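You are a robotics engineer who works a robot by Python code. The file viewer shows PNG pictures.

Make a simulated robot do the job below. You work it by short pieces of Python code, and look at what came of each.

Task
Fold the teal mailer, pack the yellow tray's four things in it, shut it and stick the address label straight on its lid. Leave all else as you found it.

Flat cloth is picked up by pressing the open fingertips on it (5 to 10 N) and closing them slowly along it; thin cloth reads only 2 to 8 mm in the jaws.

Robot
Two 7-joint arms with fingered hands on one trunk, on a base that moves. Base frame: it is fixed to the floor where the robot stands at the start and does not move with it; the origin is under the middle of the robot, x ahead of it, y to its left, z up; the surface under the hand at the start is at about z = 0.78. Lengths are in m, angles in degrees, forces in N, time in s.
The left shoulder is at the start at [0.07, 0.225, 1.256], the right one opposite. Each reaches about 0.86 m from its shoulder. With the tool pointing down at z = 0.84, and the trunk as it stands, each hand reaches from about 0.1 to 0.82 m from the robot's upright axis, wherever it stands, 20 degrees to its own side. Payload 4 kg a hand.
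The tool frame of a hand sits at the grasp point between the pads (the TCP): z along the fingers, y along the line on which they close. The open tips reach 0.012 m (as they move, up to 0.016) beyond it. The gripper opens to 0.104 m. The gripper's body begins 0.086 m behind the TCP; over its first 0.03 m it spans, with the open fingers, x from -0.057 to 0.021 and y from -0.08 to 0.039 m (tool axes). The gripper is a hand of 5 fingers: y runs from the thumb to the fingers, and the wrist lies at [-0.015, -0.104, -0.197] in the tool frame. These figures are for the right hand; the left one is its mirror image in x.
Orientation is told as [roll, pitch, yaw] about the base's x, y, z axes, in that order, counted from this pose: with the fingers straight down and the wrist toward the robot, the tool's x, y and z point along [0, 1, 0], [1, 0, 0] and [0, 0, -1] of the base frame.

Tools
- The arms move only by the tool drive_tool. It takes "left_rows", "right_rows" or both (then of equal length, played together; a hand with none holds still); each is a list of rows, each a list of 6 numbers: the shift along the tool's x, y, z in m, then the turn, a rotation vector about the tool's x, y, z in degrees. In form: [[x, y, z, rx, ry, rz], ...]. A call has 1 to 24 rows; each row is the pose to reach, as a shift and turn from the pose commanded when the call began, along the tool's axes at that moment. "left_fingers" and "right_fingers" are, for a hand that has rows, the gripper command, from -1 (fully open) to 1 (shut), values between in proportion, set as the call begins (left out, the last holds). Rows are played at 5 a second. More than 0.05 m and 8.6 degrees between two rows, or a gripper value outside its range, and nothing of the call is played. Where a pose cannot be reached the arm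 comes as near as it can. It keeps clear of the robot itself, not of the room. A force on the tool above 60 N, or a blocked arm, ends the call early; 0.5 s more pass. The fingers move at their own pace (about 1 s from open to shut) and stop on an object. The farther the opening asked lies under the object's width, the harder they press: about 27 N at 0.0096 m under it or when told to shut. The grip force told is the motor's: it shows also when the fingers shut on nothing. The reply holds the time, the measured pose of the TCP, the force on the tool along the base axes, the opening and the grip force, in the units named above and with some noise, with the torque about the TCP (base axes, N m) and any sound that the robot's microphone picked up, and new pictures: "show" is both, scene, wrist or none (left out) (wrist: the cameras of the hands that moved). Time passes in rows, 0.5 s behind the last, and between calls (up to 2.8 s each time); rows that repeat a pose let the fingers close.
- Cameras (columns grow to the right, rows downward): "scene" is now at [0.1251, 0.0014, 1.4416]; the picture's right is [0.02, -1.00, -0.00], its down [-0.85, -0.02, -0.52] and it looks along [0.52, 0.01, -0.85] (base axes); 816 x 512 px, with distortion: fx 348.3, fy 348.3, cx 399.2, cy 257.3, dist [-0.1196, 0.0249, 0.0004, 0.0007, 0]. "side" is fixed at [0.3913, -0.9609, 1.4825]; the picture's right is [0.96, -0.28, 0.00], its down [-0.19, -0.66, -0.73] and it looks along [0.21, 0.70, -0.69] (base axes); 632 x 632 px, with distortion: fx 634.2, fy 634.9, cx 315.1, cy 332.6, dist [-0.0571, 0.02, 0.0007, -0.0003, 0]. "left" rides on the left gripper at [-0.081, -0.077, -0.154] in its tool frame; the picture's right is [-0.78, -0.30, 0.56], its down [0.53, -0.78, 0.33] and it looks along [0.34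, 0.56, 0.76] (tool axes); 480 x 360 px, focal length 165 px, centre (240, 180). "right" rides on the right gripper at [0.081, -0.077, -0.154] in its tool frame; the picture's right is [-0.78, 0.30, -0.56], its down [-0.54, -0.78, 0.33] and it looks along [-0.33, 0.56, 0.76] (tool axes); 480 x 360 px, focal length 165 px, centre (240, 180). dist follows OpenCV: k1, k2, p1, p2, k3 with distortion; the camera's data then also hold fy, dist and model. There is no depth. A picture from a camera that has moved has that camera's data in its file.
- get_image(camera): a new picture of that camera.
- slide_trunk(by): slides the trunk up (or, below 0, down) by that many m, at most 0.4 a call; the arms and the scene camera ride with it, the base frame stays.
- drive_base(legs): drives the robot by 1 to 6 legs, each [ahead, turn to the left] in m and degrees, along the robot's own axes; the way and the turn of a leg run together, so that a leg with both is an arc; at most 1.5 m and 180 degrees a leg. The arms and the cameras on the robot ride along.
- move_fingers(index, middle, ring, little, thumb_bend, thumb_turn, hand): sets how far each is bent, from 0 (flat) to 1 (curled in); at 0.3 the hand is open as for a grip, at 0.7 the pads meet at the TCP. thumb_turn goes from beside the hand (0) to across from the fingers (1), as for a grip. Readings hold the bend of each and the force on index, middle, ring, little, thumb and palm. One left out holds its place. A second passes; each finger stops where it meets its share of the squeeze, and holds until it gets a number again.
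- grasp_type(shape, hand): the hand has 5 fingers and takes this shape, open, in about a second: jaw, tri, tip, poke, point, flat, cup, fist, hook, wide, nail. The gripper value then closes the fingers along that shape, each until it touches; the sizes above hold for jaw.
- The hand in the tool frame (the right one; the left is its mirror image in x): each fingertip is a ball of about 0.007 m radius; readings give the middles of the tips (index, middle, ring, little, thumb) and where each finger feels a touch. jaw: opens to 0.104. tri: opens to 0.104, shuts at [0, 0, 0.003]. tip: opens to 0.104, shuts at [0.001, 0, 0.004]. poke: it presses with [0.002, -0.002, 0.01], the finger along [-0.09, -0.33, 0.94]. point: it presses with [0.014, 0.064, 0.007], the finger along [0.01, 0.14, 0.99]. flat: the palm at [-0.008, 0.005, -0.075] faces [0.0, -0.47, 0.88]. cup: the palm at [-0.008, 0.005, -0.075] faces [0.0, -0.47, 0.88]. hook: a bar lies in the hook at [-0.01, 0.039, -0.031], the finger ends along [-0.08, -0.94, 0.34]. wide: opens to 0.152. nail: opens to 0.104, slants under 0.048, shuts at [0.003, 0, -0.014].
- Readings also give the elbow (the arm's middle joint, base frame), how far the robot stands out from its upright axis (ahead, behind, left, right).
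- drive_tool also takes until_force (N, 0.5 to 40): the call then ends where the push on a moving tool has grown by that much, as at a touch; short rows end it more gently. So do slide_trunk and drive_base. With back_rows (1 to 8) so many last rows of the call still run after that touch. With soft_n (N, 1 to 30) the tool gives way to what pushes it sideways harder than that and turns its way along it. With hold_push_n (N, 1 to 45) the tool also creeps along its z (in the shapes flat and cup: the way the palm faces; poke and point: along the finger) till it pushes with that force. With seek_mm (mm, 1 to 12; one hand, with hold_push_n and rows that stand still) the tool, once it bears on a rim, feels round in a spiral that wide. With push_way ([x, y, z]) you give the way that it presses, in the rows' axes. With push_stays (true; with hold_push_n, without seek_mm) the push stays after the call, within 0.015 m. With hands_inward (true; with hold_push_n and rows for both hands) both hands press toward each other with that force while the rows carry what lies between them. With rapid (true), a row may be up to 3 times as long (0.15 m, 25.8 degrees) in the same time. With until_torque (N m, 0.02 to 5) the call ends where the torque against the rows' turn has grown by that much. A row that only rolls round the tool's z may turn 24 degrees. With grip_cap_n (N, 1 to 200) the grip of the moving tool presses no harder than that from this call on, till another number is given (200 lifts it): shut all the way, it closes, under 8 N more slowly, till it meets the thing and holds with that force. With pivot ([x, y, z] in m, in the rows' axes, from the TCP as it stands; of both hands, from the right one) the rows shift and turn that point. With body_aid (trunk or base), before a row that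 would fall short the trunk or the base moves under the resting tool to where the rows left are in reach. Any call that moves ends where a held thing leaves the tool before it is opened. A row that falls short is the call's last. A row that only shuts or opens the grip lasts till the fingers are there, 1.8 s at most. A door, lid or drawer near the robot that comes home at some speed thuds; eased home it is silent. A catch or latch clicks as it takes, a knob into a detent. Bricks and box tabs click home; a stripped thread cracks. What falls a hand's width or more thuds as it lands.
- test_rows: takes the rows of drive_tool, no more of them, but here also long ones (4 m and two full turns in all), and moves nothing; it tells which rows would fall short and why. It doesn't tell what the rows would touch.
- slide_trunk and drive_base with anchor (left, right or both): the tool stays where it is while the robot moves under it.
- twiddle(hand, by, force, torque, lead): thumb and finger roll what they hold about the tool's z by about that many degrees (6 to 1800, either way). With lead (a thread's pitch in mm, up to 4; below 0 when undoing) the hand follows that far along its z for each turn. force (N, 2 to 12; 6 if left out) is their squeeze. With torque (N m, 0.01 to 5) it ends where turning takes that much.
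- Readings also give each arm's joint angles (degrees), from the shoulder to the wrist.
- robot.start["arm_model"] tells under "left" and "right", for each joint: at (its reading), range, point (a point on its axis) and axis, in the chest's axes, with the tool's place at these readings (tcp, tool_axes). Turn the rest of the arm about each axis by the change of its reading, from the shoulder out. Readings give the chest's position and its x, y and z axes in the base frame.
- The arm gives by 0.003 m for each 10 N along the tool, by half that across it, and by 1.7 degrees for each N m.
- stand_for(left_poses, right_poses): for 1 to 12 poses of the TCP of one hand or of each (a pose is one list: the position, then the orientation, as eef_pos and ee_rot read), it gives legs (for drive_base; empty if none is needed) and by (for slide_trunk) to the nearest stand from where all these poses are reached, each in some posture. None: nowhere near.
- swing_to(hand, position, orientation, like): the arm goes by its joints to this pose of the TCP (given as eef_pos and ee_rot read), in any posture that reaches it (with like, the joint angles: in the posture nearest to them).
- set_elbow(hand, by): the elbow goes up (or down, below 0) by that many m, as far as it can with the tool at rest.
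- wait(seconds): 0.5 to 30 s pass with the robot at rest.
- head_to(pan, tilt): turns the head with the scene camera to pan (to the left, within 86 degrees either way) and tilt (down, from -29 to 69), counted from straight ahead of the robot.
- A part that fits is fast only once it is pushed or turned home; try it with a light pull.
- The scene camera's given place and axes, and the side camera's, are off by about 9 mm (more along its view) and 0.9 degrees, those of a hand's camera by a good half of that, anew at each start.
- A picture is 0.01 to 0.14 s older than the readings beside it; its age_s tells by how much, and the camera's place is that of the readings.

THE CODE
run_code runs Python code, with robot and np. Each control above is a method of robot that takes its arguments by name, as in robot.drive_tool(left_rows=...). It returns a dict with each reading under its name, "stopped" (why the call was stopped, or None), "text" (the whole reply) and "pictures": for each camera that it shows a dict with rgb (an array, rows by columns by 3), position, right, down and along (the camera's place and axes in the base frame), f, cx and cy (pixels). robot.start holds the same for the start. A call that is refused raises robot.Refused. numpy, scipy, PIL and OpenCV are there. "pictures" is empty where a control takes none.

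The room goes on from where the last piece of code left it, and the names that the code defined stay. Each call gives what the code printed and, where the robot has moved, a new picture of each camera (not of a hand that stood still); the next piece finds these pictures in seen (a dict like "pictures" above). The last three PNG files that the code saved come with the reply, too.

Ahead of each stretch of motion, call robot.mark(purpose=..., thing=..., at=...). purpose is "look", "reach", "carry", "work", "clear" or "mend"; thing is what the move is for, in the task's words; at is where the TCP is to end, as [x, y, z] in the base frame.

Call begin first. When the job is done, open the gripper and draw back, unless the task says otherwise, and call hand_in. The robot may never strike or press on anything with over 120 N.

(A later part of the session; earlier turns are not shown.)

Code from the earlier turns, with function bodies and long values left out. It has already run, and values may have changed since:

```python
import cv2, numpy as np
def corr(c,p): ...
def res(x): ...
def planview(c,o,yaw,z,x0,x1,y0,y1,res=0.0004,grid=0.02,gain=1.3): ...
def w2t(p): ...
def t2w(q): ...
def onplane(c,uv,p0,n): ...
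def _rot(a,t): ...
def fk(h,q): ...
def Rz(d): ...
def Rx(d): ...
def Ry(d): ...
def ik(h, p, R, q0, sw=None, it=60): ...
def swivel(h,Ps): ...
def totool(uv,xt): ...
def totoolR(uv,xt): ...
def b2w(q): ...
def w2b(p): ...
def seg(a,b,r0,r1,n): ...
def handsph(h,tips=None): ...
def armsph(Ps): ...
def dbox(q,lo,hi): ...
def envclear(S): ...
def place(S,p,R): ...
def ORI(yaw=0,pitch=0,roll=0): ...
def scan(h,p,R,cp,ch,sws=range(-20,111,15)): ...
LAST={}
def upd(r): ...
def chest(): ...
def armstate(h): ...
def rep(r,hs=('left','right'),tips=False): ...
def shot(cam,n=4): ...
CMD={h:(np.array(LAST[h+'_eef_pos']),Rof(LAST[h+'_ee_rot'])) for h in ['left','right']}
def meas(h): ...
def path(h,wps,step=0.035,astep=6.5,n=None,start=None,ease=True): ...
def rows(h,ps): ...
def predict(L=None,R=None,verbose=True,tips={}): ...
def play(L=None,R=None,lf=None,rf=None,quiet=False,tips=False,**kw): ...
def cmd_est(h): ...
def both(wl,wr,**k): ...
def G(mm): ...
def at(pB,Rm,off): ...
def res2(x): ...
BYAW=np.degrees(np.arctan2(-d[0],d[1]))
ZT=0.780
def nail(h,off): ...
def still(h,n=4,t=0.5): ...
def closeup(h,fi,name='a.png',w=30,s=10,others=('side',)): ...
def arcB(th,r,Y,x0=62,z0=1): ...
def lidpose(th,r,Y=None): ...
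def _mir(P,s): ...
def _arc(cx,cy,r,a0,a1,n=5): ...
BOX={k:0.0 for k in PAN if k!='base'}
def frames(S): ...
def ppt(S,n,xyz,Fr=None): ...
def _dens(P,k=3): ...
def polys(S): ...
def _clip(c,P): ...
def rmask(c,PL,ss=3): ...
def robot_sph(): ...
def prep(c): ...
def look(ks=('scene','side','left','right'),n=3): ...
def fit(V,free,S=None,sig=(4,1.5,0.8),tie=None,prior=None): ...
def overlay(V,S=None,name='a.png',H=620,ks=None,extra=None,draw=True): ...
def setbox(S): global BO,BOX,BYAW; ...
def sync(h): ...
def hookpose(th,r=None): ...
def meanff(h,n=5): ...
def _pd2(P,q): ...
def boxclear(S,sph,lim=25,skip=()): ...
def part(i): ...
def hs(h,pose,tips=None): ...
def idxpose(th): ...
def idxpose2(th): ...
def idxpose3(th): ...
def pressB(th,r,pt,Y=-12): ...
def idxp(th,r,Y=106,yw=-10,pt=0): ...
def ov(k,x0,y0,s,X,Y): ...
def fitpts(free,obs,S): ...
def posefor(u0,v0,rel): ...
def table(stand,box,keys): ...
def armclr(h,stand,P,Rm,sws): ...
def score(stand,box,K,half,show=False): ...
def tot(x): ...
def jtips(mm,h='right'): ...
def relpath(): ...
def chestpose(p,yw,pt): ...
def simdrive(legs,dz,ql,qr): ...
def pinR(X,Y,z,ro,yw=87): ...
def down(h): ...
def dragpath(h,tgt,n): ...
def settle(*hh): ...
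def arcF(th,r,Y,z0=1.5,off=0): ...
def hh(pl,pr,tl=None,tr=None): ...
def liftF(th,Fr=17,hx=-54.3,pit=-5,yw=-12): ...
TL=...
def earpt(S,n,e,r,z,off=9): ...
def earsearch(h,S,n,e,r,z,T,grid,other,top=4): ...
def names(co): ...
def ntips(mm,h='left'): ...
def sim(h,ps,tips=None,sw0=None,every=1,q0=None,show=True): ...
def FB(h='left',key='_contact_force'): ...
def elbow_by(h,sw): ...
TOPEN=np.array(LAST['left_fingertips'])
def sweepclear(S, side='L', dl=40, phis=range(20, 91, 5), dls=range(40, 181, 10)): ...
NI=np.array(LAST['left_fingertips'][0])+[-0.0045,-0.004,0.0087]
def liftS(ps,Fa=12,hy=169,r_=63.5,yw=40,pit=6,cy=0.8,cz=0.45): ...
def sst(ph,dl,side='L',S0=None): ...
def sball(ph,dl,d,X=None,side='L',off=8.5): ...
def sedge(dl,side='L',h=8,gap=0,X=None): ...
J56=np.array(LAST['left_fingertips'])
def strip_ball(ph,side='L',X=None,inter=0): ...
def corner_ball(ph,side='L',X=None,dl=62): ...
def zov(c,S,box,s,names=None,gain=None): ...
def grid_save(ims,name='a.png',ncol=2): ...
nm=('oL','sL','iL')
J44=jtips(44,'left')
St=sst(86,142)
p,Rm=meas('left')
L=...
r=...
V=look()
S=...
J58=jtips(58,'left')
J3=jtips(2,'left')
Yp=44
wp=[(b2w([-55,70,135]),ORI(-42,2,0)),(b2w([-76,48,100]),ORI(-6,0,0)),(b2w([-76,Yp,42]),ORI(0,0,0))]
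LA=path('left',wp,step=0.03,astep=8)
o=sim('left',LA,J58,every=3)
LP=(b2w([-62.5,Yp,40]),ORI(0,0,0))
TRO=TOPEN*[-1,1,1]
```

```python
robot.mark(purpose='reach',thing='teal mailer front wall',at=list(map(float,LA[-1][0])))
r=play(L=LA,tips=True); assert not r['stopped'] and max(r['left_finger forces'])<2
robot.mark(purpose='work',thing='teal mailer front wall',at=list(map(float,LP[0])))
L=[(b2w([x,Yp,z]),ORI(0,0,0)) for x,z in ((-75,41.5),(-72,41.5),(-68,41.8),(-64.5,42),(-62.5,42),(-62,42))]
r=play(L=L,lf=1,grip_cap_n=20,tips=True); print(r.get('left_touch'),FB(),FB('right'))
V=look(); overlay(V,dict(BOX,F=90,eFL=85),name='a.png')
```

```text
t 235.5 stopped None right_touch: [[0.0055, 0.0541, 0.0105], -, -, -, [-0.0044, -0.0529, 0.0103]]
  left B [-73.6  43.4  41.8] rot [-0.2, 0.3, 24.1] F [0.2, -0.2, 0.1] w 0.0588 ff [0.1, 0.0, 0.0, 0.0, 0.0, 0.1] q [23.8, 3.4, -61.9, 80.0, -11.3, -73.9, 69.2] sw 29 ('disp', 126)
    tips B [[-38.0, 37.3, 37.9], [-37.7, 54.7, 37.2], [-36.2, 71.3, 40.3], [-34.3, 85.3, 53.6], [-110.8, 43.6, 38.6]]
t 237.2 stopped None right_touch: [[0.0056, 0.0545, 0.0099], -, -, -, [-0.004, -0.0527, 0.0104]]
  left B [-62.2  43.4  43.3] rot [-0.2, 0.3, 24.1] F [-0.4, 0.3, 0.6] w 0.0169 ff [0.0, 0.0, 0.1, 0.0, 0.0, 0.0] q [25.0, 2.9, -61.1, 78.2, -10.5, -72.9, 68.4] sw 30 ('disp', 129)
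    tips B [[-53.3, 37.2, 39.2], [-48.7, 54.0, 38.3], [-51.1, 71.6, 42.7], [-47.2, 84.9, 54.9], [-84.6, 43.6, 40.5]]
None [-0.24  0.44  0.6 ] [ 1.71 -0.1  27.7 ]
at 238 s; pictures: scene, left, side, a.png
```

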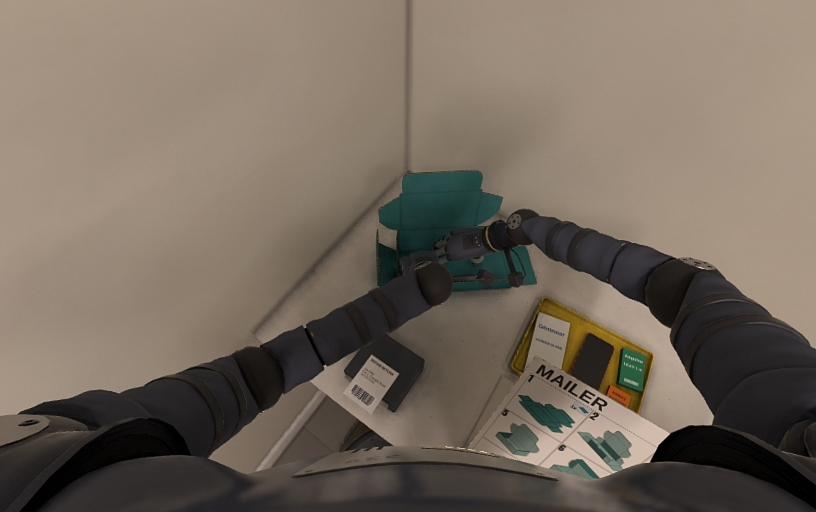

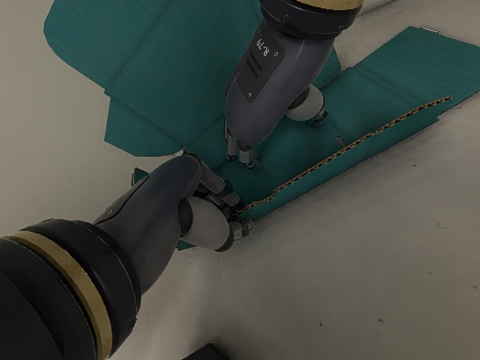

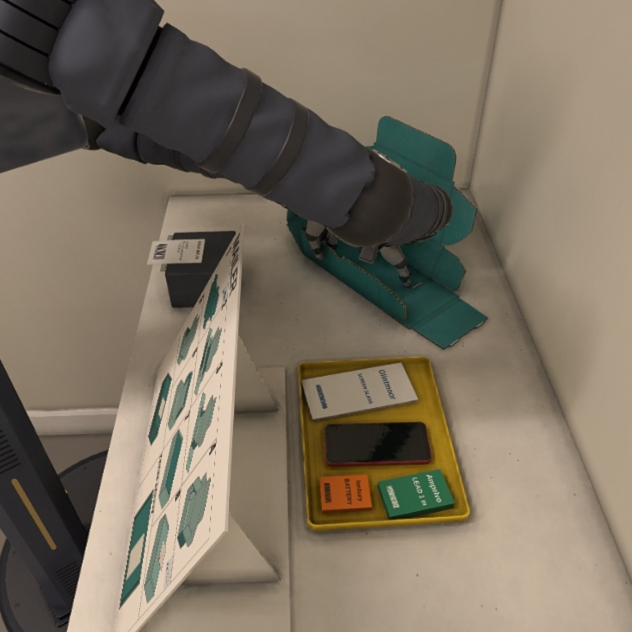

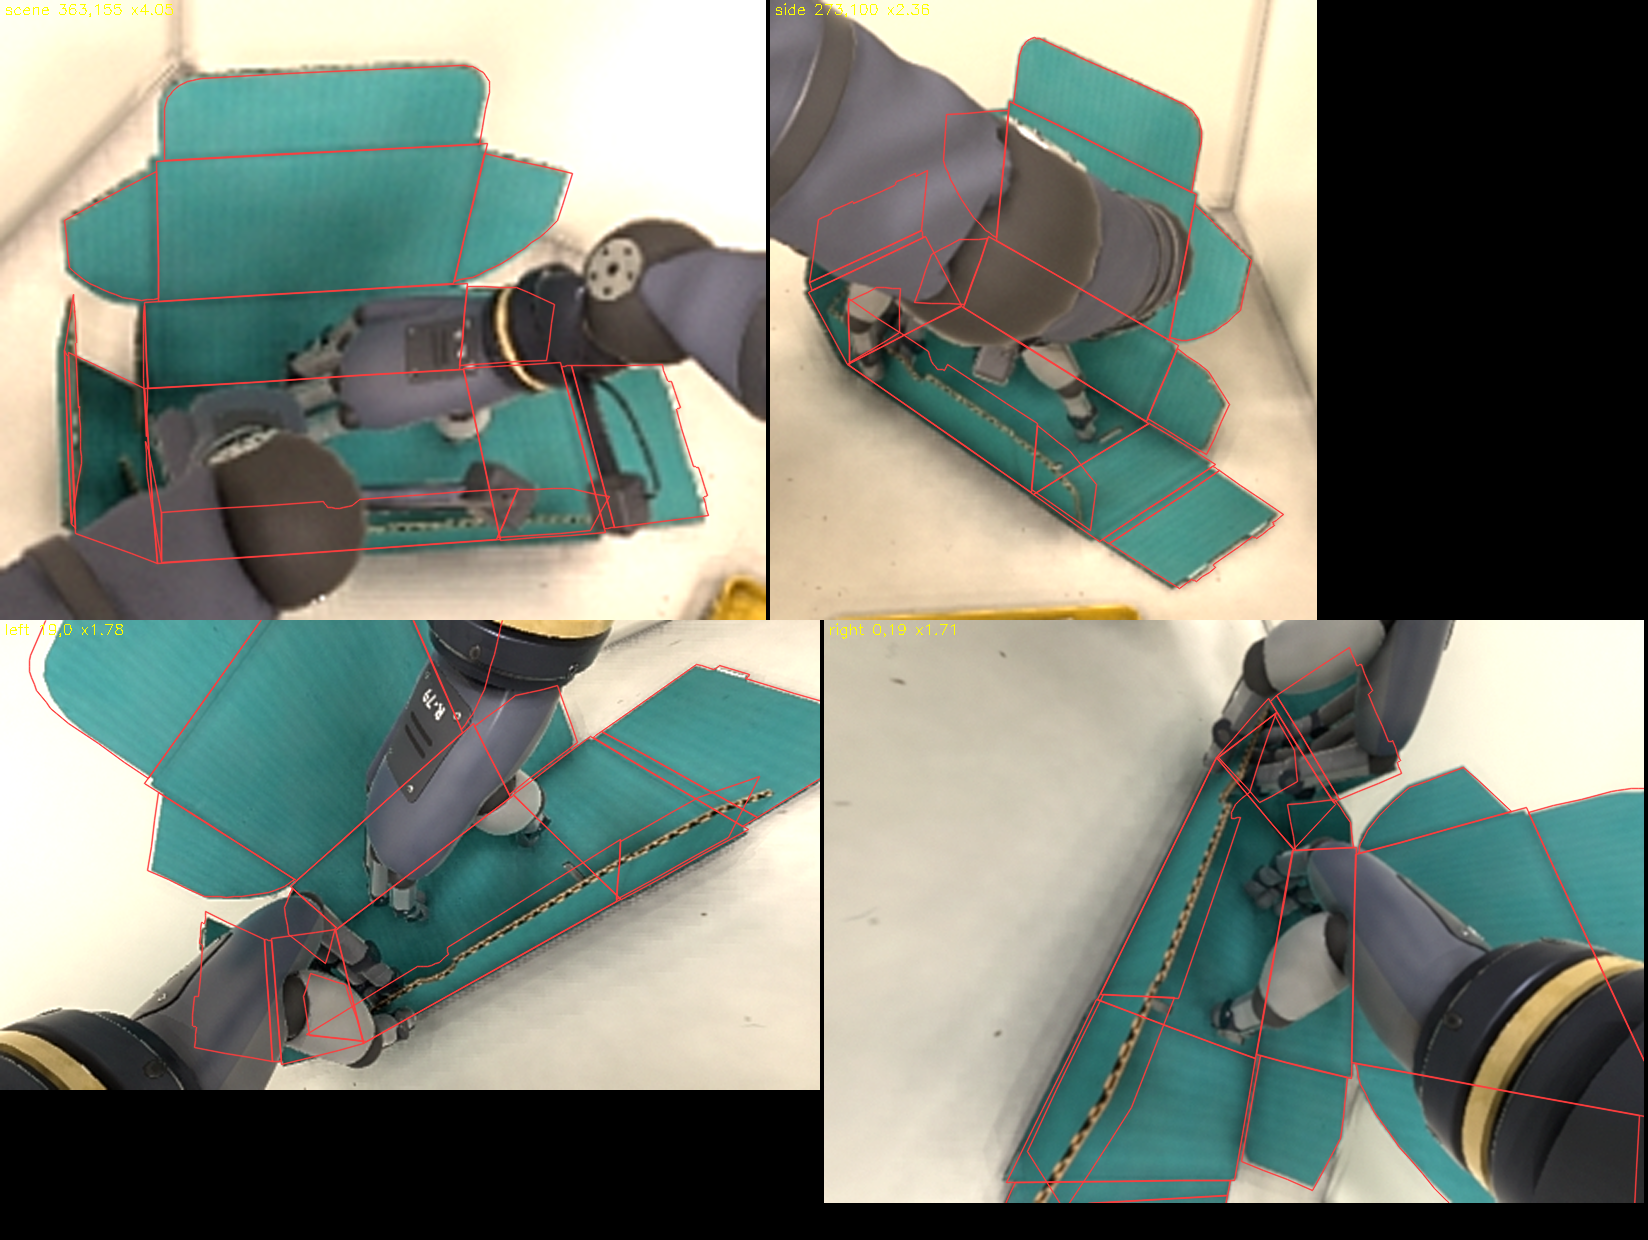

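```python
r=robot.wait(seconds=0.6); rep(r,['left'],True); print(r.get('left_touch'),FB('left','_mean force'),FB('right','_mean force'),r['left_fingertips'],r['left_bend'],r['left_finger_force'])
```

```text
t 238.5 stopped None left_touch: [[-0.0043, -0.0051, 0.0019], [0.012, -0.0042, 0.0026], [0.0279, -0.0038, -0.0003], -, [0.0002, -0.0083, 0.0006]] right_touch: [[0.0063, 0.0535, 0.0103], -, -, -, [-0.0043, -0.0531, 0.0105]]
  left B [-62.2  43.8  42.4] rot [-0.3, 0.2, 23.9] F [0.1, -0.5, -0.2] w 0.0002 ff [8.9, 5.0, 2.5, 0.0, 16.7, 0.0] q [24.9, 2.9, -61.2, 78.1, -10.6, -72.7, 68.5] sw 30 ('disp', 128)
    tips B [[-62.4, 38.8, 39.2], [-61.9, 54.5, 38.9], [-61.5, 71.4, 42.4], [-59.7, 86.0, 53.9], [-74.2, 43.7, 40.5]]
[[-0.0043, -0.0051, 0.0019], [0.012, -0.0042, 0.0026], [0.0279, -0.0038, -0.0003], None, [0.0002, -0.0083, 0.0006]] [-1.2  -0.6   0.24] [ 2.27 -0.62 27.78] [[-0.005, -0.0002, 0.0032], [0.0107, 0.0003, 0.0034], [0.0276, 0.0006, -0.0001], [0.0422, 0.0024, -0.0117], [-0.0001, -0.012, 0.0019]] [0.71, 0.72, 0.72, 0.72, 0.64, 1.0] 20.2
at 238 s; pictures: scene, left, side
```

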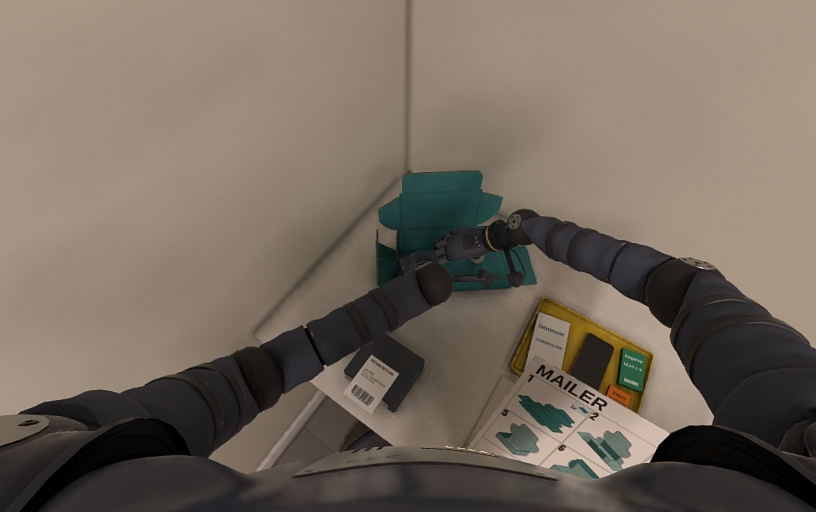

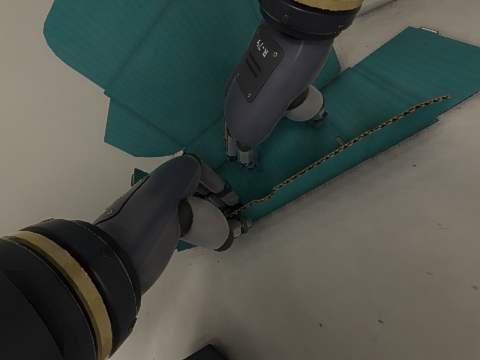

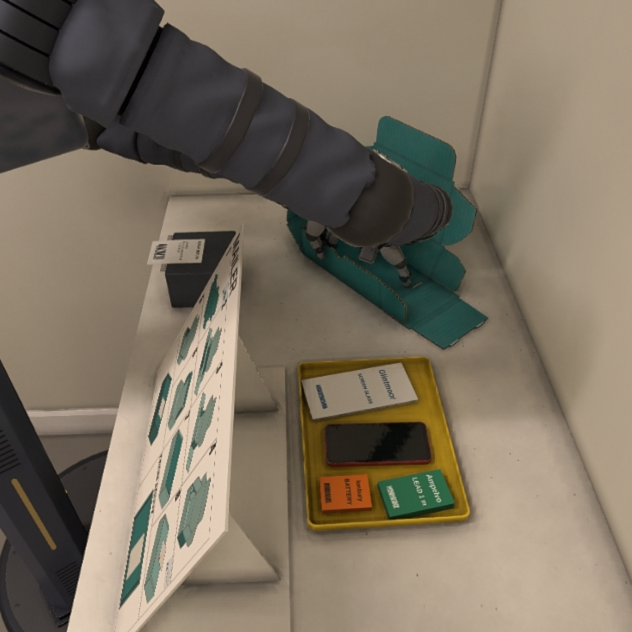

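```python
p,Rm=CMD['left']; dirw=Rz(BYAW)@[1,0,0]; dy=Rz(BYAW)@[0,1,0]
L=[(p+dirw*x+[0,0,z],Rm) for x,z in ((0.003,0.0002),(0.006,0.0003),(0.007,0.0003))]
r=play(L=L,grip_cap_n=200,quiet=True)
r=play(L=[CMD['left']]*4,hold_push_n=20,push_stays=True,tips=True); print(r.get('left_touch'),FB(),FB('right'))
V=look(); overlay(V,dict(BOX,F=90,eFL=85),name='a.png')
```

```text
t 240.4 stopped None left_touch: [[-0.006, -0.0062, 0.0018], [0.0086, -0.0057, 0.0032], [0.028, -0.0063, -0.0012], -, [0.0003, -0.0093, 0.0014]] right_touch: [[0.005, 0.0535, 0.01], -, -, -, [-0.0042, -0.053, 0.0098]]
  left B [-55.   43.1  40.6] rot [-0.3, 0.2, 23.8] F [-10.8, 1.3, 18.9] w 0.0002 ff [12.4, 7.6, 2.6, 0.0, 33.2, 0.1] q [25.7, 2.4, -60.6, 76.0, -9.9, -71.2, 67.8] sw 30 ('disp', 127)
    tips B [[-56.7, 37.2, 38.8], [-57.3, 52.4, 37.2], [-56.6, 71.8, 41.6], [-52.4, 85.3, 52.1], [-68.2, 43.2, 38.4]]
[[-0.006, -0.0062, 0.0018], [0.0086, -0.0057, 0.0032], [0.028, -0.0063, -0.0012], None, [0.0003, -0.0093, 0.0014]] [-9.33  5.59 18.9 ] [ 5.79 -1.27 24.6 ]
at 240 s; pictures: scene, left, side, a.png
```

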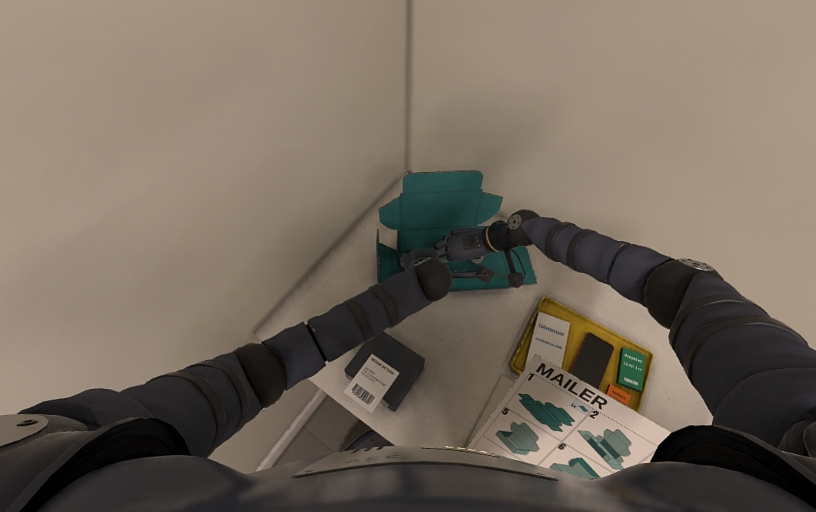

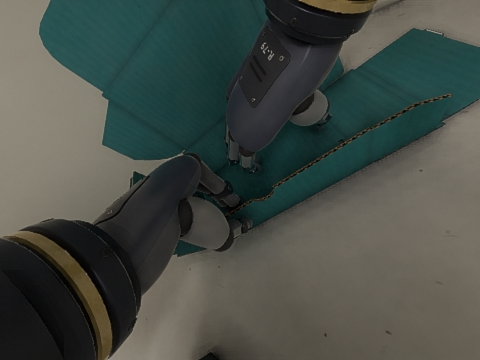

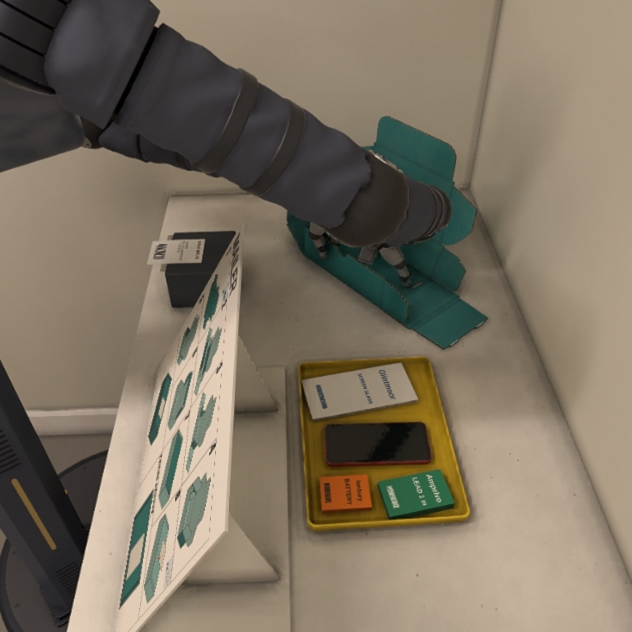

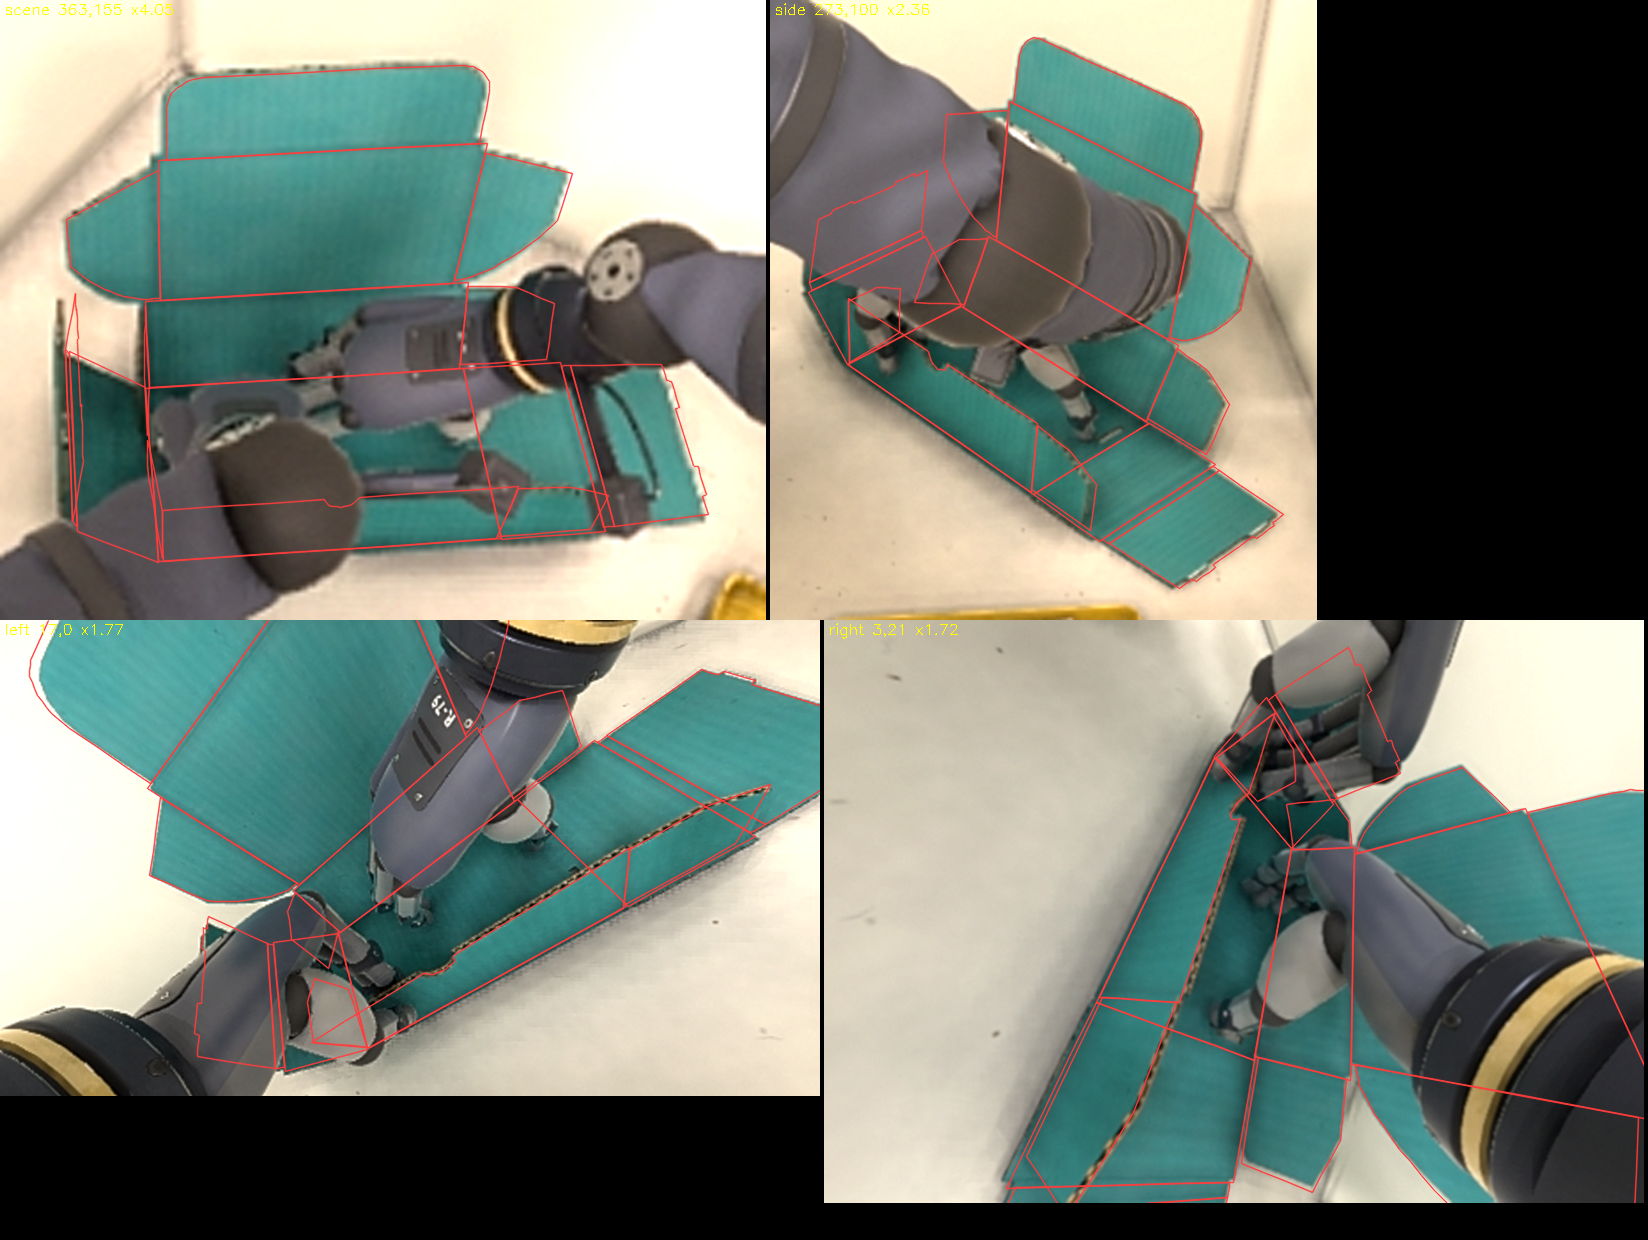

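```python
setbox(dict(BOX,F=90,eFL=80,oL=41)); CMD['right']=cmd_est('right'); JR80=np.array(LAST['right_fingertips']); IR=TRO[0]
R1=path('right',[(b2w([4,-43,45]),ORI(87,0,-12)),(b2w([-15,-85,100]),ORI(74,0,-5))],step=0.03)
wp=[at([-60,-120,92],ORI(55,0,0),IR),at([-84,-142,72],ORI(46,0,0),IR),at([-83,-142,35],ORI(45,0,0),IR)]
R2=path('right',wp,start=R1[-1],step=0.03)
es=(0,18,36,54,72,90,106,120,131,140)
R3=[at(earpt(BOX,'eFR',e,42,32),ORI(45,0,0),IR) for e in es]
LPm=meas('left'); JL=np.array(LAST['left_fingertips'])
for x in R1: print(np.round(w2b(x[0])),boxclear(BOX,hs('right',x,JR80),lim=10),hh(LPm,x,JL,JR80))
for x in R2: print(np.round(w2b(x[0])),boxclear(BOX,hs('right',x,TRO),lim=10),hh(LPm,x,JL,TRO))
print([hh(LPm,x,JL,TRO)[0] for x in R3],boxclear(dict(BOX,eFR=140),hs('right',R3[-1],TRO),lim=15))
o=sim('right',R1+R2+R3,TRO,every=3)
```

```text
[  5. -40.  25.] {} (17, 'idx', 'idx')
[  4. -43.  47.] {} (15, 'idx', 'idx')
[ -1. -53.  70.] {} (19, 'idx', 'idx')
[ -8. -69.  87.] {} (29, 'idx', 'idx')
[-15. -85. 100.] {} (46, 'idx', 'idx')
[ -28. -103.  100.] {} (62, 'idx', 'idx')
[ -43. -121.   99.] {} (72, 'cam', 'idx')
[ -61. -139.   98.] {} (72, 'cam', 'idx')
[ -80. -157.   97.] {} (75, 'cam', 'idx')
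[-102. -172.   92.] {} (82, 'cam', 'idx')
[-122. -182.   78.] {} (92, 'cam', 'idx')
[-123. -182.   60.] {} (100, 'cam', 'idx')
[-122. -182.   38.] {} (112, 'cam', 'idx')
[116, 117, 108, 97, 84, 71, 59, 50, 45, 42] {'F': (11, 'mid'), 'eFR': (-3, 'idx')}
   0 [  5. -40.  25.] e0.000 q [52, 27, -86, 55, 112, -37, -92] sw86 arm ('board', 115) hand ('back', 134)
   3 [ -8. -69.  87.] e0.000 q [60, 37, -92, 70, 109, -37, -70] sw92 arm ('back', 124) hand ('back', 124)
   6 [ -43. -121.   99.] e0.000 q [61, 48, -94, 81, 107, -33, -59] sw98 arm ('back', 125) hand ('back', 125)
   9 [-102. -172.   92.] e0.000 q [60, 60, -99, 92, 99, -23, -41] sw106 arm ('back', 155) hand ('board', 110)
   12 [-122. -182.   38.] e0.000 q [55, 58, -104, 89, 91, -12, -30] sw113 arm ('board', 142) hand ('board', 104)
   15 [ -84. -179.   37.] e0.000 q [54, 53, -100, 81, 101, -16, -39] sw108 arm ('back', 150) hand ('board', 130)
   18 [ -59. -149.   37.] e0.000 q [58, 48, -102, 79, 96, -16, -31] sw107 arm ('back', 149) hand ('back', 131)
   21 [ -63. -119.   37.] e0.000 q [60, 46, -108, 82, 81, -13, -12] sw108 arm ('board', 152) hand ('board', 118)
   22 [ -67. -113.   37.] e0.000 q [60, 46, -107, 83, 76, -14, -7] sw107 arm ('board', 148) hand ('board', 113)
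at 240 s; pictures: none, as the robot has not moved
```

```python
es=(0,18,36,54,72,90,106,120,132,142,149)
R3=[at(earpt(BOX,'eFR',e,42,32),ORI(45,0,0),IR) for e in es]
RBr=ORI(3,8,24)
R4=[at(earpt(BOX,'eFR',e,43,32),ORI(yw,0,0),IR) for e,yw in ((138,45),(122,43),(104,39),(86,34))]
R4+=path('right',[at([-10,-138,38],ORI(26,1,6),IR),at([48,-178,36],ORI(9,5,18),IR),at([92,-166,28],RBr,IR),at(earpt(BOX,'eBR',-12,44,27),RBr,IR)],start=R4[-1],step=0.028)
R5=[at(earpt(BOX,'eBR',e,44,27),ORI(np.interp(e,[0,60,136],[3,10,22]),np.interp(e,[0,60,136],[8,0,-4]),24),IR) for e in es]
R6=[at(earpt(BOX,'eBR',e,45,27),ORI(yw,-3,ro),IR) for e,yw,ro in ((138,22,25),(122,21,27),(104,20,29),(86,19,31))]
RQ=ORI(16,10,36)
R6+=path('right',[at([55,-128,32],ORI(17,5,34),IR),at([93,-116,30],RQ,IR),at([92,-98,31],RQ,IR)],start=R6[-1],step=0.025)
R7=[at([x,-98,z],RQ,IR) for x,z in ((84,33),(77,35),(72,36),(69.5,36))]
S7=dict(BOX,eFR=86,eBR=86)
for x in R6[4:]: print(np.round(w2b(x[0]+x[1]@IR)),boxclear(S7,hs('right',x,TRO),lim=8))
print(boxclear(dict(S7,B=90),hs('right',R7[-1],TRO),lim=10),hh(LPm,R5[-1],JL,TRO))
TLr=TL*[-1,1,1]; NIr=NI*[-1,1,1]
R8=path('right',[at([50,-140,42],ORI(8,6,26),IR),at([5,-205,40],ORI(-15,3,6),NIr),at([-5,-241,5],ORI(-40,6,0),NIr)],start=R7[-1],step=0.03)
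o=sim('right',R1+R2+R3+R4+R5+R6+R7+R8,TRO,every=4)
```

```text
[  42. -121.   37.] {}
[  56. -128.   32.] {}
[  80. -126.   31.] {}
[  94. -114.   30.] {'fR': (-1, 'idx')}
[ 92. -98.  31.] {'B': (5, 'idx'), 'eBR': (5, 'idx'), 'fR': (-13, 'palm')}
{'B': (0, 'idxtip'), 'eBR': (0, 'idxtip'), 'fR': (-1, 'palm')} (43, 'cam', 'cam')
   0 [  5. -40.  25.] e0.000 q [52, 27, -86, 55, 112, -37, -92] sw86 arm ('board', 115) hand ('back', 134)
   4 [-15. -85. 100.] e0.000 q [62, 40, -93, 74, 108, -37, -65] sw94 arm ('back', 120) hand ('back', 120)
   8 [ -80. -157.   97.] e0.000 q [60, 56, -97, 88, 104, -27, -49] sw103 arm ('back', 140) hand ('board', 123)
   12 [-122. -182.   38.] e0.000 q [55, 58, -104, 89, 91, -12, -30] sw113 arm ('board', 142) hand ('board', 104)
   16 [ -72. -172.   37.] e0.000 q [55, 51, -100, 80, 101, -17, -39] sw107 arm ('back', 145) hand ('back', 127)
   20 [ -60. -126.   37.] e0.000 q [60, 46, -107, 80, 86, -14, -19] sw108 arm ('board', 155) hand ('board', 123)
   24 [ -65. -114.   37.] e0.000 q [61, 45, -108, 82, 77, -13, -8] sw108 arm ('board', 149) hand ('board', 114)
   28 [ -65. -152.   39.] e0.000 q [54, 50, -99, 84, 59, -16, 15] sw104 arm ('board', 145) hand ('board', 123)
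   32 [ -27. -179.   44.] e0.000 q [58, 47, -100, 72, 95, -16, 1] sw107 arm ('back', 114) hand ('back', 69)
   36 [  39. -163.   36.] e0.000 q [54, 35, -89, 48, 113, -26, -8] sw97 arm ('back', 64) hand ('back', 22)
   40 [   0. -149.   40.] e0.000 q [52, 42, -91, 64, 110, -18, -7] sw100 arm ('back', 105) hand ('back', 61)
   44 [ -22. -114.   45.] e0.000 q [46, 43, -84, 69, 113, -19, -23] sw93 arm ('board', 122) hand ('back', 99)
   48 [ -7. -89.  37.] e0.000 q [44, 38, -78, 62, 116, -24, -33] sw87 arm ('board', 106) hand ('back', 102)
   52 [ -21. -132.   44.] e0.000 q [39, 41, -69, 59, 126, -33, -42] sw85 arm ('back', 97) hand ('back', 81)
   56 [  42. -131.   42.] e0.001 q [54, 15, -71, 7, 128, -57, -44] sw24 arm ('back', 26) hand ('back', 25)
   60 [  20. -115.   48.] e0.182 q [42, 22, -40, 35, -90, 56, -172] sw50 arm ('back', 46) hand ('back', 52)
   64 [  -5. -151.   51.] e0.043 q [40, 41, -65, 65, -91, 32, -172] sw80 arm ('back', 98) hand ('back', 61)
   68 [ -15. -198.   39.] e0.000 q [38, 46, -69, 78, -144, 37, -123] sw82 arm ('board', 105) hand ('back', 62)
   72 [ -22. -226.   16.] e0.000 q [35, 40, -64, 75, -159, 53, -103] sw76 arm ('board', 81) hand ('back', 56)
   74 [ -25. -233.    2.] e0.000 q [34, 37, -63, 71, -161, 58, -98] sw73 arm ('board', 72) hand ('back', 52)
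at 240 s; pictures: none, as the robot has not moved
```

```python
R4=[at(earpt(BOX,'eFR',e,43,32),ORI(yw,0,0),IR) for e,yw in ((138,45),(122,43),(104,39),(86,34))]
R4+=path('right',[at([-10,-138,42],ORI(26,1,6),IR),at([45,-162,55],ORI(8,4,18),IR),at([90,-158,54],ORI(2,6,23),IR),at(earpt(BOX,'eBR',-12,44,27),ORI(2,6,24),IR)],start=R4[-1],step=0.028)
R5=[at(earpt(BOX,'eBR',e,44,27),ORI(np.interp(e,[0,60,136],[2,10,22]),np.interp(e,[0,60,136],[6,0,-4]),24),IR) for e in es]
R6=[at(earpt(BOX,'eBR',e,45,27),ORI(yw,-3,ro),IR) for e,yw,ro in ((138,22,25),(122,21,27),(104,19,29),(86,17,31))]
RQ=ORI(11,-2,36)
R6+=path('right',[at([55,-128,32],ORI(14,-2,34),IR),at([91,-118,30],RQ,IR),at([90,-97,31],RQ,IR)],start=R6[-1],step=0.025)
R7=[at([x,-97,z],RQ,IR) for x,z in ((82,33),(76,35),(71,36),(69,36))]
for x in R4[4:]: print(np.round(w2b(x[0]+x[1]@IR)),boxclear(dict(BOX,eFR=86),hs('right',x,TRO),lim=10))
for x in R6[4:]: print(np.round(w2b(x[0]+x[1]@IR)),boxclear(S7,hs('right',x,TRO),lim=8))
print(boxclear(dict(S7,B=90),hs('right',R7[-1],TRO),lim=10),hh(LPm,R5[-1],JL,TRO))
R8=path('right',[at([55,-140,42],ORI(6,2,26),IR),at([5,-205,40],ORI(-15,3,6),NIr),at([-5,-241,5],ORI(-40,6,0),NIr)],start=R7[-1],step=0.03)
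o=sim('right',R1+R2+R3+R4+R5+R6+R7+R8,TRO,show=False)
for i in range(30,len(o),3): print(i,'e%.3f'%o[i][0],np.round(o[i][1]).astype(int).tolist(),int(o[i][2]),min(o[i][3].items(),key=lambda a:a[1]),min(o[i][4].items(),key=lambda a:a[1]))
print(min(x[4]['back'] for x in o),min(x[1][3] for x in o))
```

```text
[ -17. -125.   37.] {}
[ -12. -136.   41.] {}
[  -2. -143.   45.] {}
[  11. -150.   50.] {}
[  26. -156.   54.] {}
[  44. -162.   55.] {}
[  72. -163.   55.] {'eBR': (7, 'idxtip')}
[  90. -158.   54.] {'eBR': (7, 'idxtip')}
[  92. -150.   42.] {'eBR': (4, 'idx')}
[  89. -141.   19.] {'eBR': (-2, 'idx')}
[  44. -122.   36.] {}
[  59. -129.   32.] {}
[  82. -125.   30.] {}
[  92. -113.   30.] {'fR': (5, 'idx')}
[ 90. -97.  31.] {'B': (0, 'idx'), 'eBR': (0, 'idx'), 'eFR': (7, 'thtip'), 'fR': (-4, 'idx')}
{'B': (-1, 'idx'), 'eBR': (-1, 'idx'), 'eFR': (8, 'thtip'), 'fR': (-11, 'palm')} (43, 'cam', 'cam')
30 e0.000 [57, 51, -100, 81, 71, -16, 14] 106 ('back', 149) ('back', 105)
33 e0.000 [58, 47, -97, 72, 89, -18, 14] 104 ('back', 109) ('back', 59)
36 e0.000 [55, 38, -91, 57, 103, -22, 4] 97 ('back', 79) ('back', 31)
39 e0.000 [51, 40, -89, 60, 105, -19, -1] 97 ('back', 99) ('back', 52)
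42 e0.000 [47, 45, -84, 69, 107, -17, -12] 95 ('back', 124) ('back', 84)
45 e0.000 [43, 42, -78, 67, 111, -22, -26] 89 ('board', 111) ('back', 102)
48 e0.000 [43, 37, -76, 62, 113, -25, -32] 85 ('board', 101) ('back', 102)
51 e0.000 [39, 41, -70, 63, 119, -29, -36] 85 ('board', 99) ('back', 92)
54 e0.000 [39, 34, -63, 46, 127, -37, -44] 79 ('back', 75) ('back', 53)
57 e0.000 [42, 28, -63, 39, 127, -36, -42] 74 ('back', 77) ('back', 51)
60 e0.000 [40, 33, -65, 49, 126, -32, -38] 78 ('board', 83) ('back', 66)
63 e0.000 [45, 41, -79, 62, 115, -22, -17] 91 ('back', 103) ('back', 64)
66 e0.000 [57, 47, -101, 74, 54, -16, 57] 106 ('back', 129) ('back', 62)
69 e0.000 [48, 46, -87, 79, 28, -38, 78] 94 ('board', 134) ('back', 64)
72 e0.000 [46, 43, -85, 75, 26, -49, 88] 91 ('board', 121) ('back', 55)
28 34.89798849181767
at 240 s; pictures: none, as the robot has not moved
```

```python
robot.mark(purpose='reach',thing='teal mailer front right ear',at=list(map(float,R2[-1][0])))
r=play(R=R1,quiet=True); print(r['stopped'],FB())
r=robot.grasp_type(shape='nail',hand='right'); rep(r,['left','right']); print(LAST['right_fingertips'])
r=play(R=R2,rf=-1,tips=True); print(LAST['right_fingertips'],r.get('right_touch'))
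ok=(not r['stopped']) and max(r['right_finger forces'])<1
V=look(); S=fit(V,['x','y','yaw','B','lid','oL'],dict(BOX),sig=(3,1.5,0.8)); overlay(V,S,name='a.png'); print(np.round(w2b([S['x']/1000,S['y']/1000,ZT]),1))
```

```text
None [-4.73  2.66 18.8 ]
t 243.5 stopped None left_touch: [[-0.0067, -0.0061, 0.0028], [0.009, -0.0058, 0.0032], [0.0281, -0.006, -0.001], -, [-0.0006, -0.0091, 0.0021]]
  left B [-51.1  41.5  40.6] rot [-0.4, 0.2, 23.9] F [-4.6, 0.9, 18.6] w 0.0002 ff [13.9, 8.4, 2.7, 0.0, 30.0, 0.0] q [25.9, 2.3, -60.5, 76.3, -10.0, -71.4, 67.8] sw 30 ('disp', 126)
  right B [-17.4 -87.8  91.3] rot [-3.7, 1.2, 98.5] F [-0.7, 0.1, -0.2] w 0.0972 ff [0.0, 0.0, 0.1, 0.1, 0.0, 0.1] q [61.3, 39.7, -92.6, 73.2, 107.7, -38.8, -64.9] sw 95 ('back', 117)
[[-0.0002, 0.0594, 0.0015], [-0.0086, -0.0038, -0.0422], [-0.0241, -0.0065, -0.0515], [-0.0361, -0.0089, -0.0561], [0.0001, -0.0593, 0.0013]]
t 245.8 stopped None left_touch: [[-0.0058, -0.0062, 0.002], [0.009, -0.0055, 0.0028], [0.0282, -0.0061, -0.0005], -, [-0.0004, -0.0092, 0.0027]]
  right B [-127.  -182.5   31.2] rot [0.4, 1.2, 69.9] F [0.8, -0.8, 0.1] w 0.0971 ff [0.0, 0.1, 0.1, 0.0, 0.0, 0.0] q [54.3, 58.3, -103.5, 89.1, 90.1, -13.0, -29.6] sw 113 ('board', 142)
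    tips B [[-85.5, -140.1, 28.5], [-122.1, -190.5, 77.9], [-113.1, -204.8, 86.1], [-106.3, -213.4, 91.7], [-168.4, -225.0, 31.1]]
[[-0.0002, 0.0594, 0.0015], [-0.0087, -0.0033, -0.0467], [-0.0251, -0.0074, -0.0549], [-0.0359, -0.009, -0.0606], [0.0001, -0.0593, 0.0013]] None
fit {'x': 743.4, 'y': -101.6, 'yaw': 25.4, 'B': 65.5, 'lid': 21.0, 'oL': 42.8} sd [0.1 0.2 0.1 0.1 0.1 0.5] rms 0.072
[ 2.4 -0.2  0. ]
at 247 s; pictures: scene, right, left, side, a.png
```

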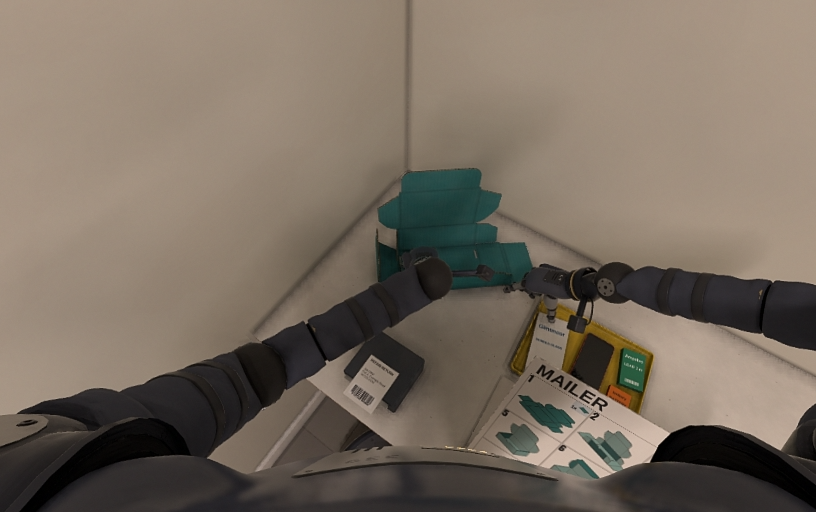

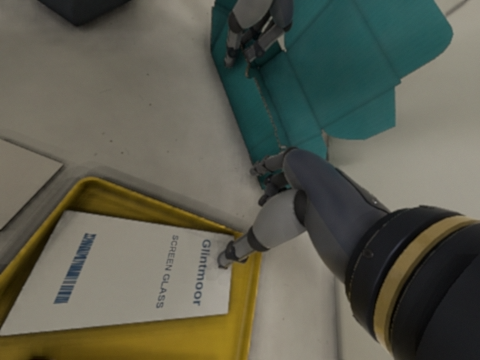

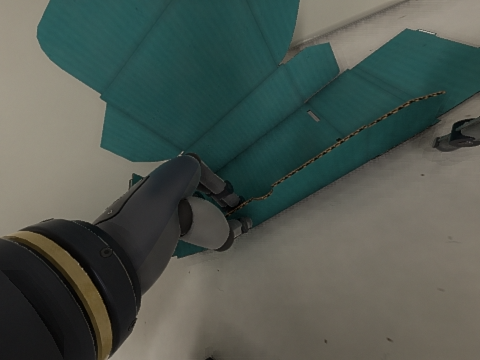

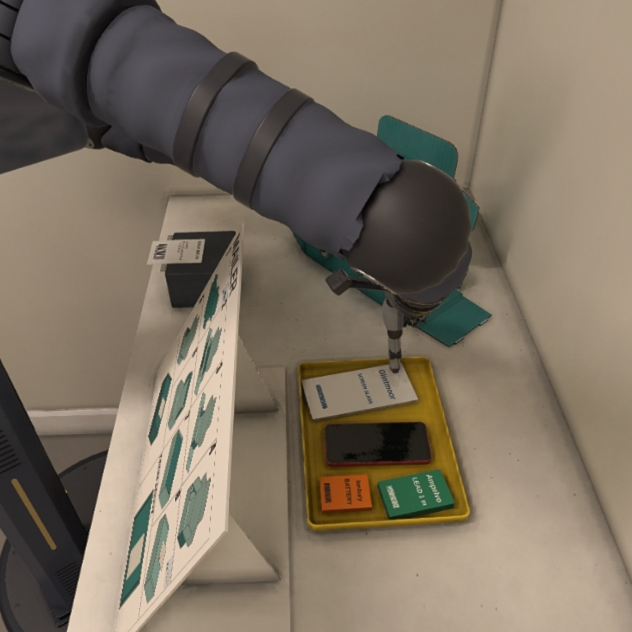

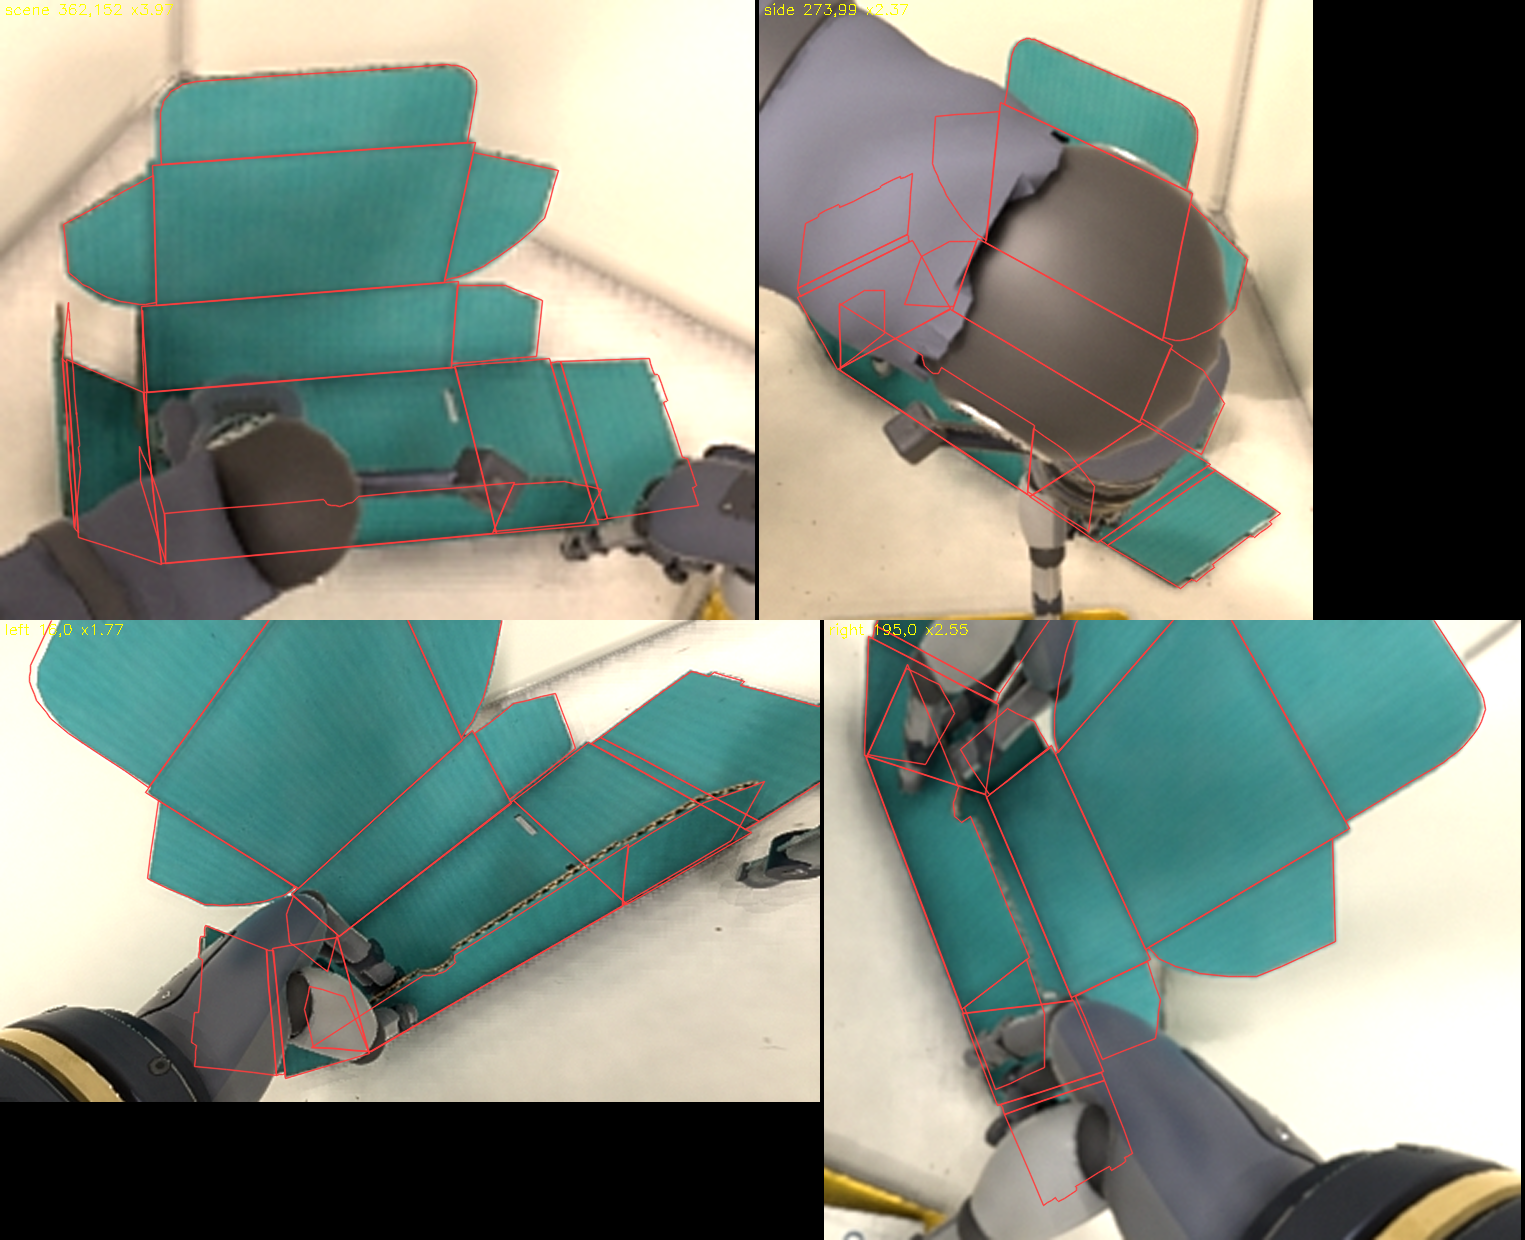

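```python
setbox(S); sync('right'); TRO=np.array(LAST['right_fingertips']); IR=TRO[0]
R3=[at(earpt(BOX,'eFR',e,42,32),ORI(45,0,0),IR) for e in es]
robot.mark(purpose='work',thing='teal mailer front right ear',at=list(map(float,R3[-1][0])))
r=play(R=R3,tips=True); print(r.get('right_touch'),FB('right'),FB(),np.round(w2b(R3[-1][0]),1))
r=robot.wait(seconds=2.5); upd(r); print(r['right_finger forces'])
V=look(); overlay(V,dict(BOX,eFR=148),name='a.png',ks=['scene','left'])
```

```text
t 249.4 stopped None left_touch: [[-0.0057, -0.0049, 0.0035], [0.0093, -0.0055, 0.0026], [0.0269, -0.0073, -0.0016], -, [-0.0006, -0.0082, 0.0019]] right_touch: [[0.0087, 0.0421, -0.0263], -, -, -, -]
  right B [ -71.5 -113.4   34.8] rot [0.1, 0.2, 69.9] F [1.8, 1.0, 0.6] w 0.0962 ff [1.7, 0.1, 0.0, 0.0, 0.1, 0.1] q [60.2, 46.0, -107.5, 82.9, 78.3, -13.6, -10.9] sw 108 ('board', 152)
    tips B [[-36.6, -80.1, 29.1], [-67.6, -121.9, 81.5], [-59.0, -136.5, 89.7], [-52.5, -145.3, 95.4], [-113.9, -154.9, 33.7]]
[[0.0087, 0.0421, -0.0263], None, None, None, None] [2.06 0.13 0.6 ] [-3.4   2.17 20.3 ] [ -74.3 -110.5   35. ]
[1.4, 0.2, 0.0, 0.0, 0.0, 0.0]
at 253 s; pictures: scene, right, side, a.png
```

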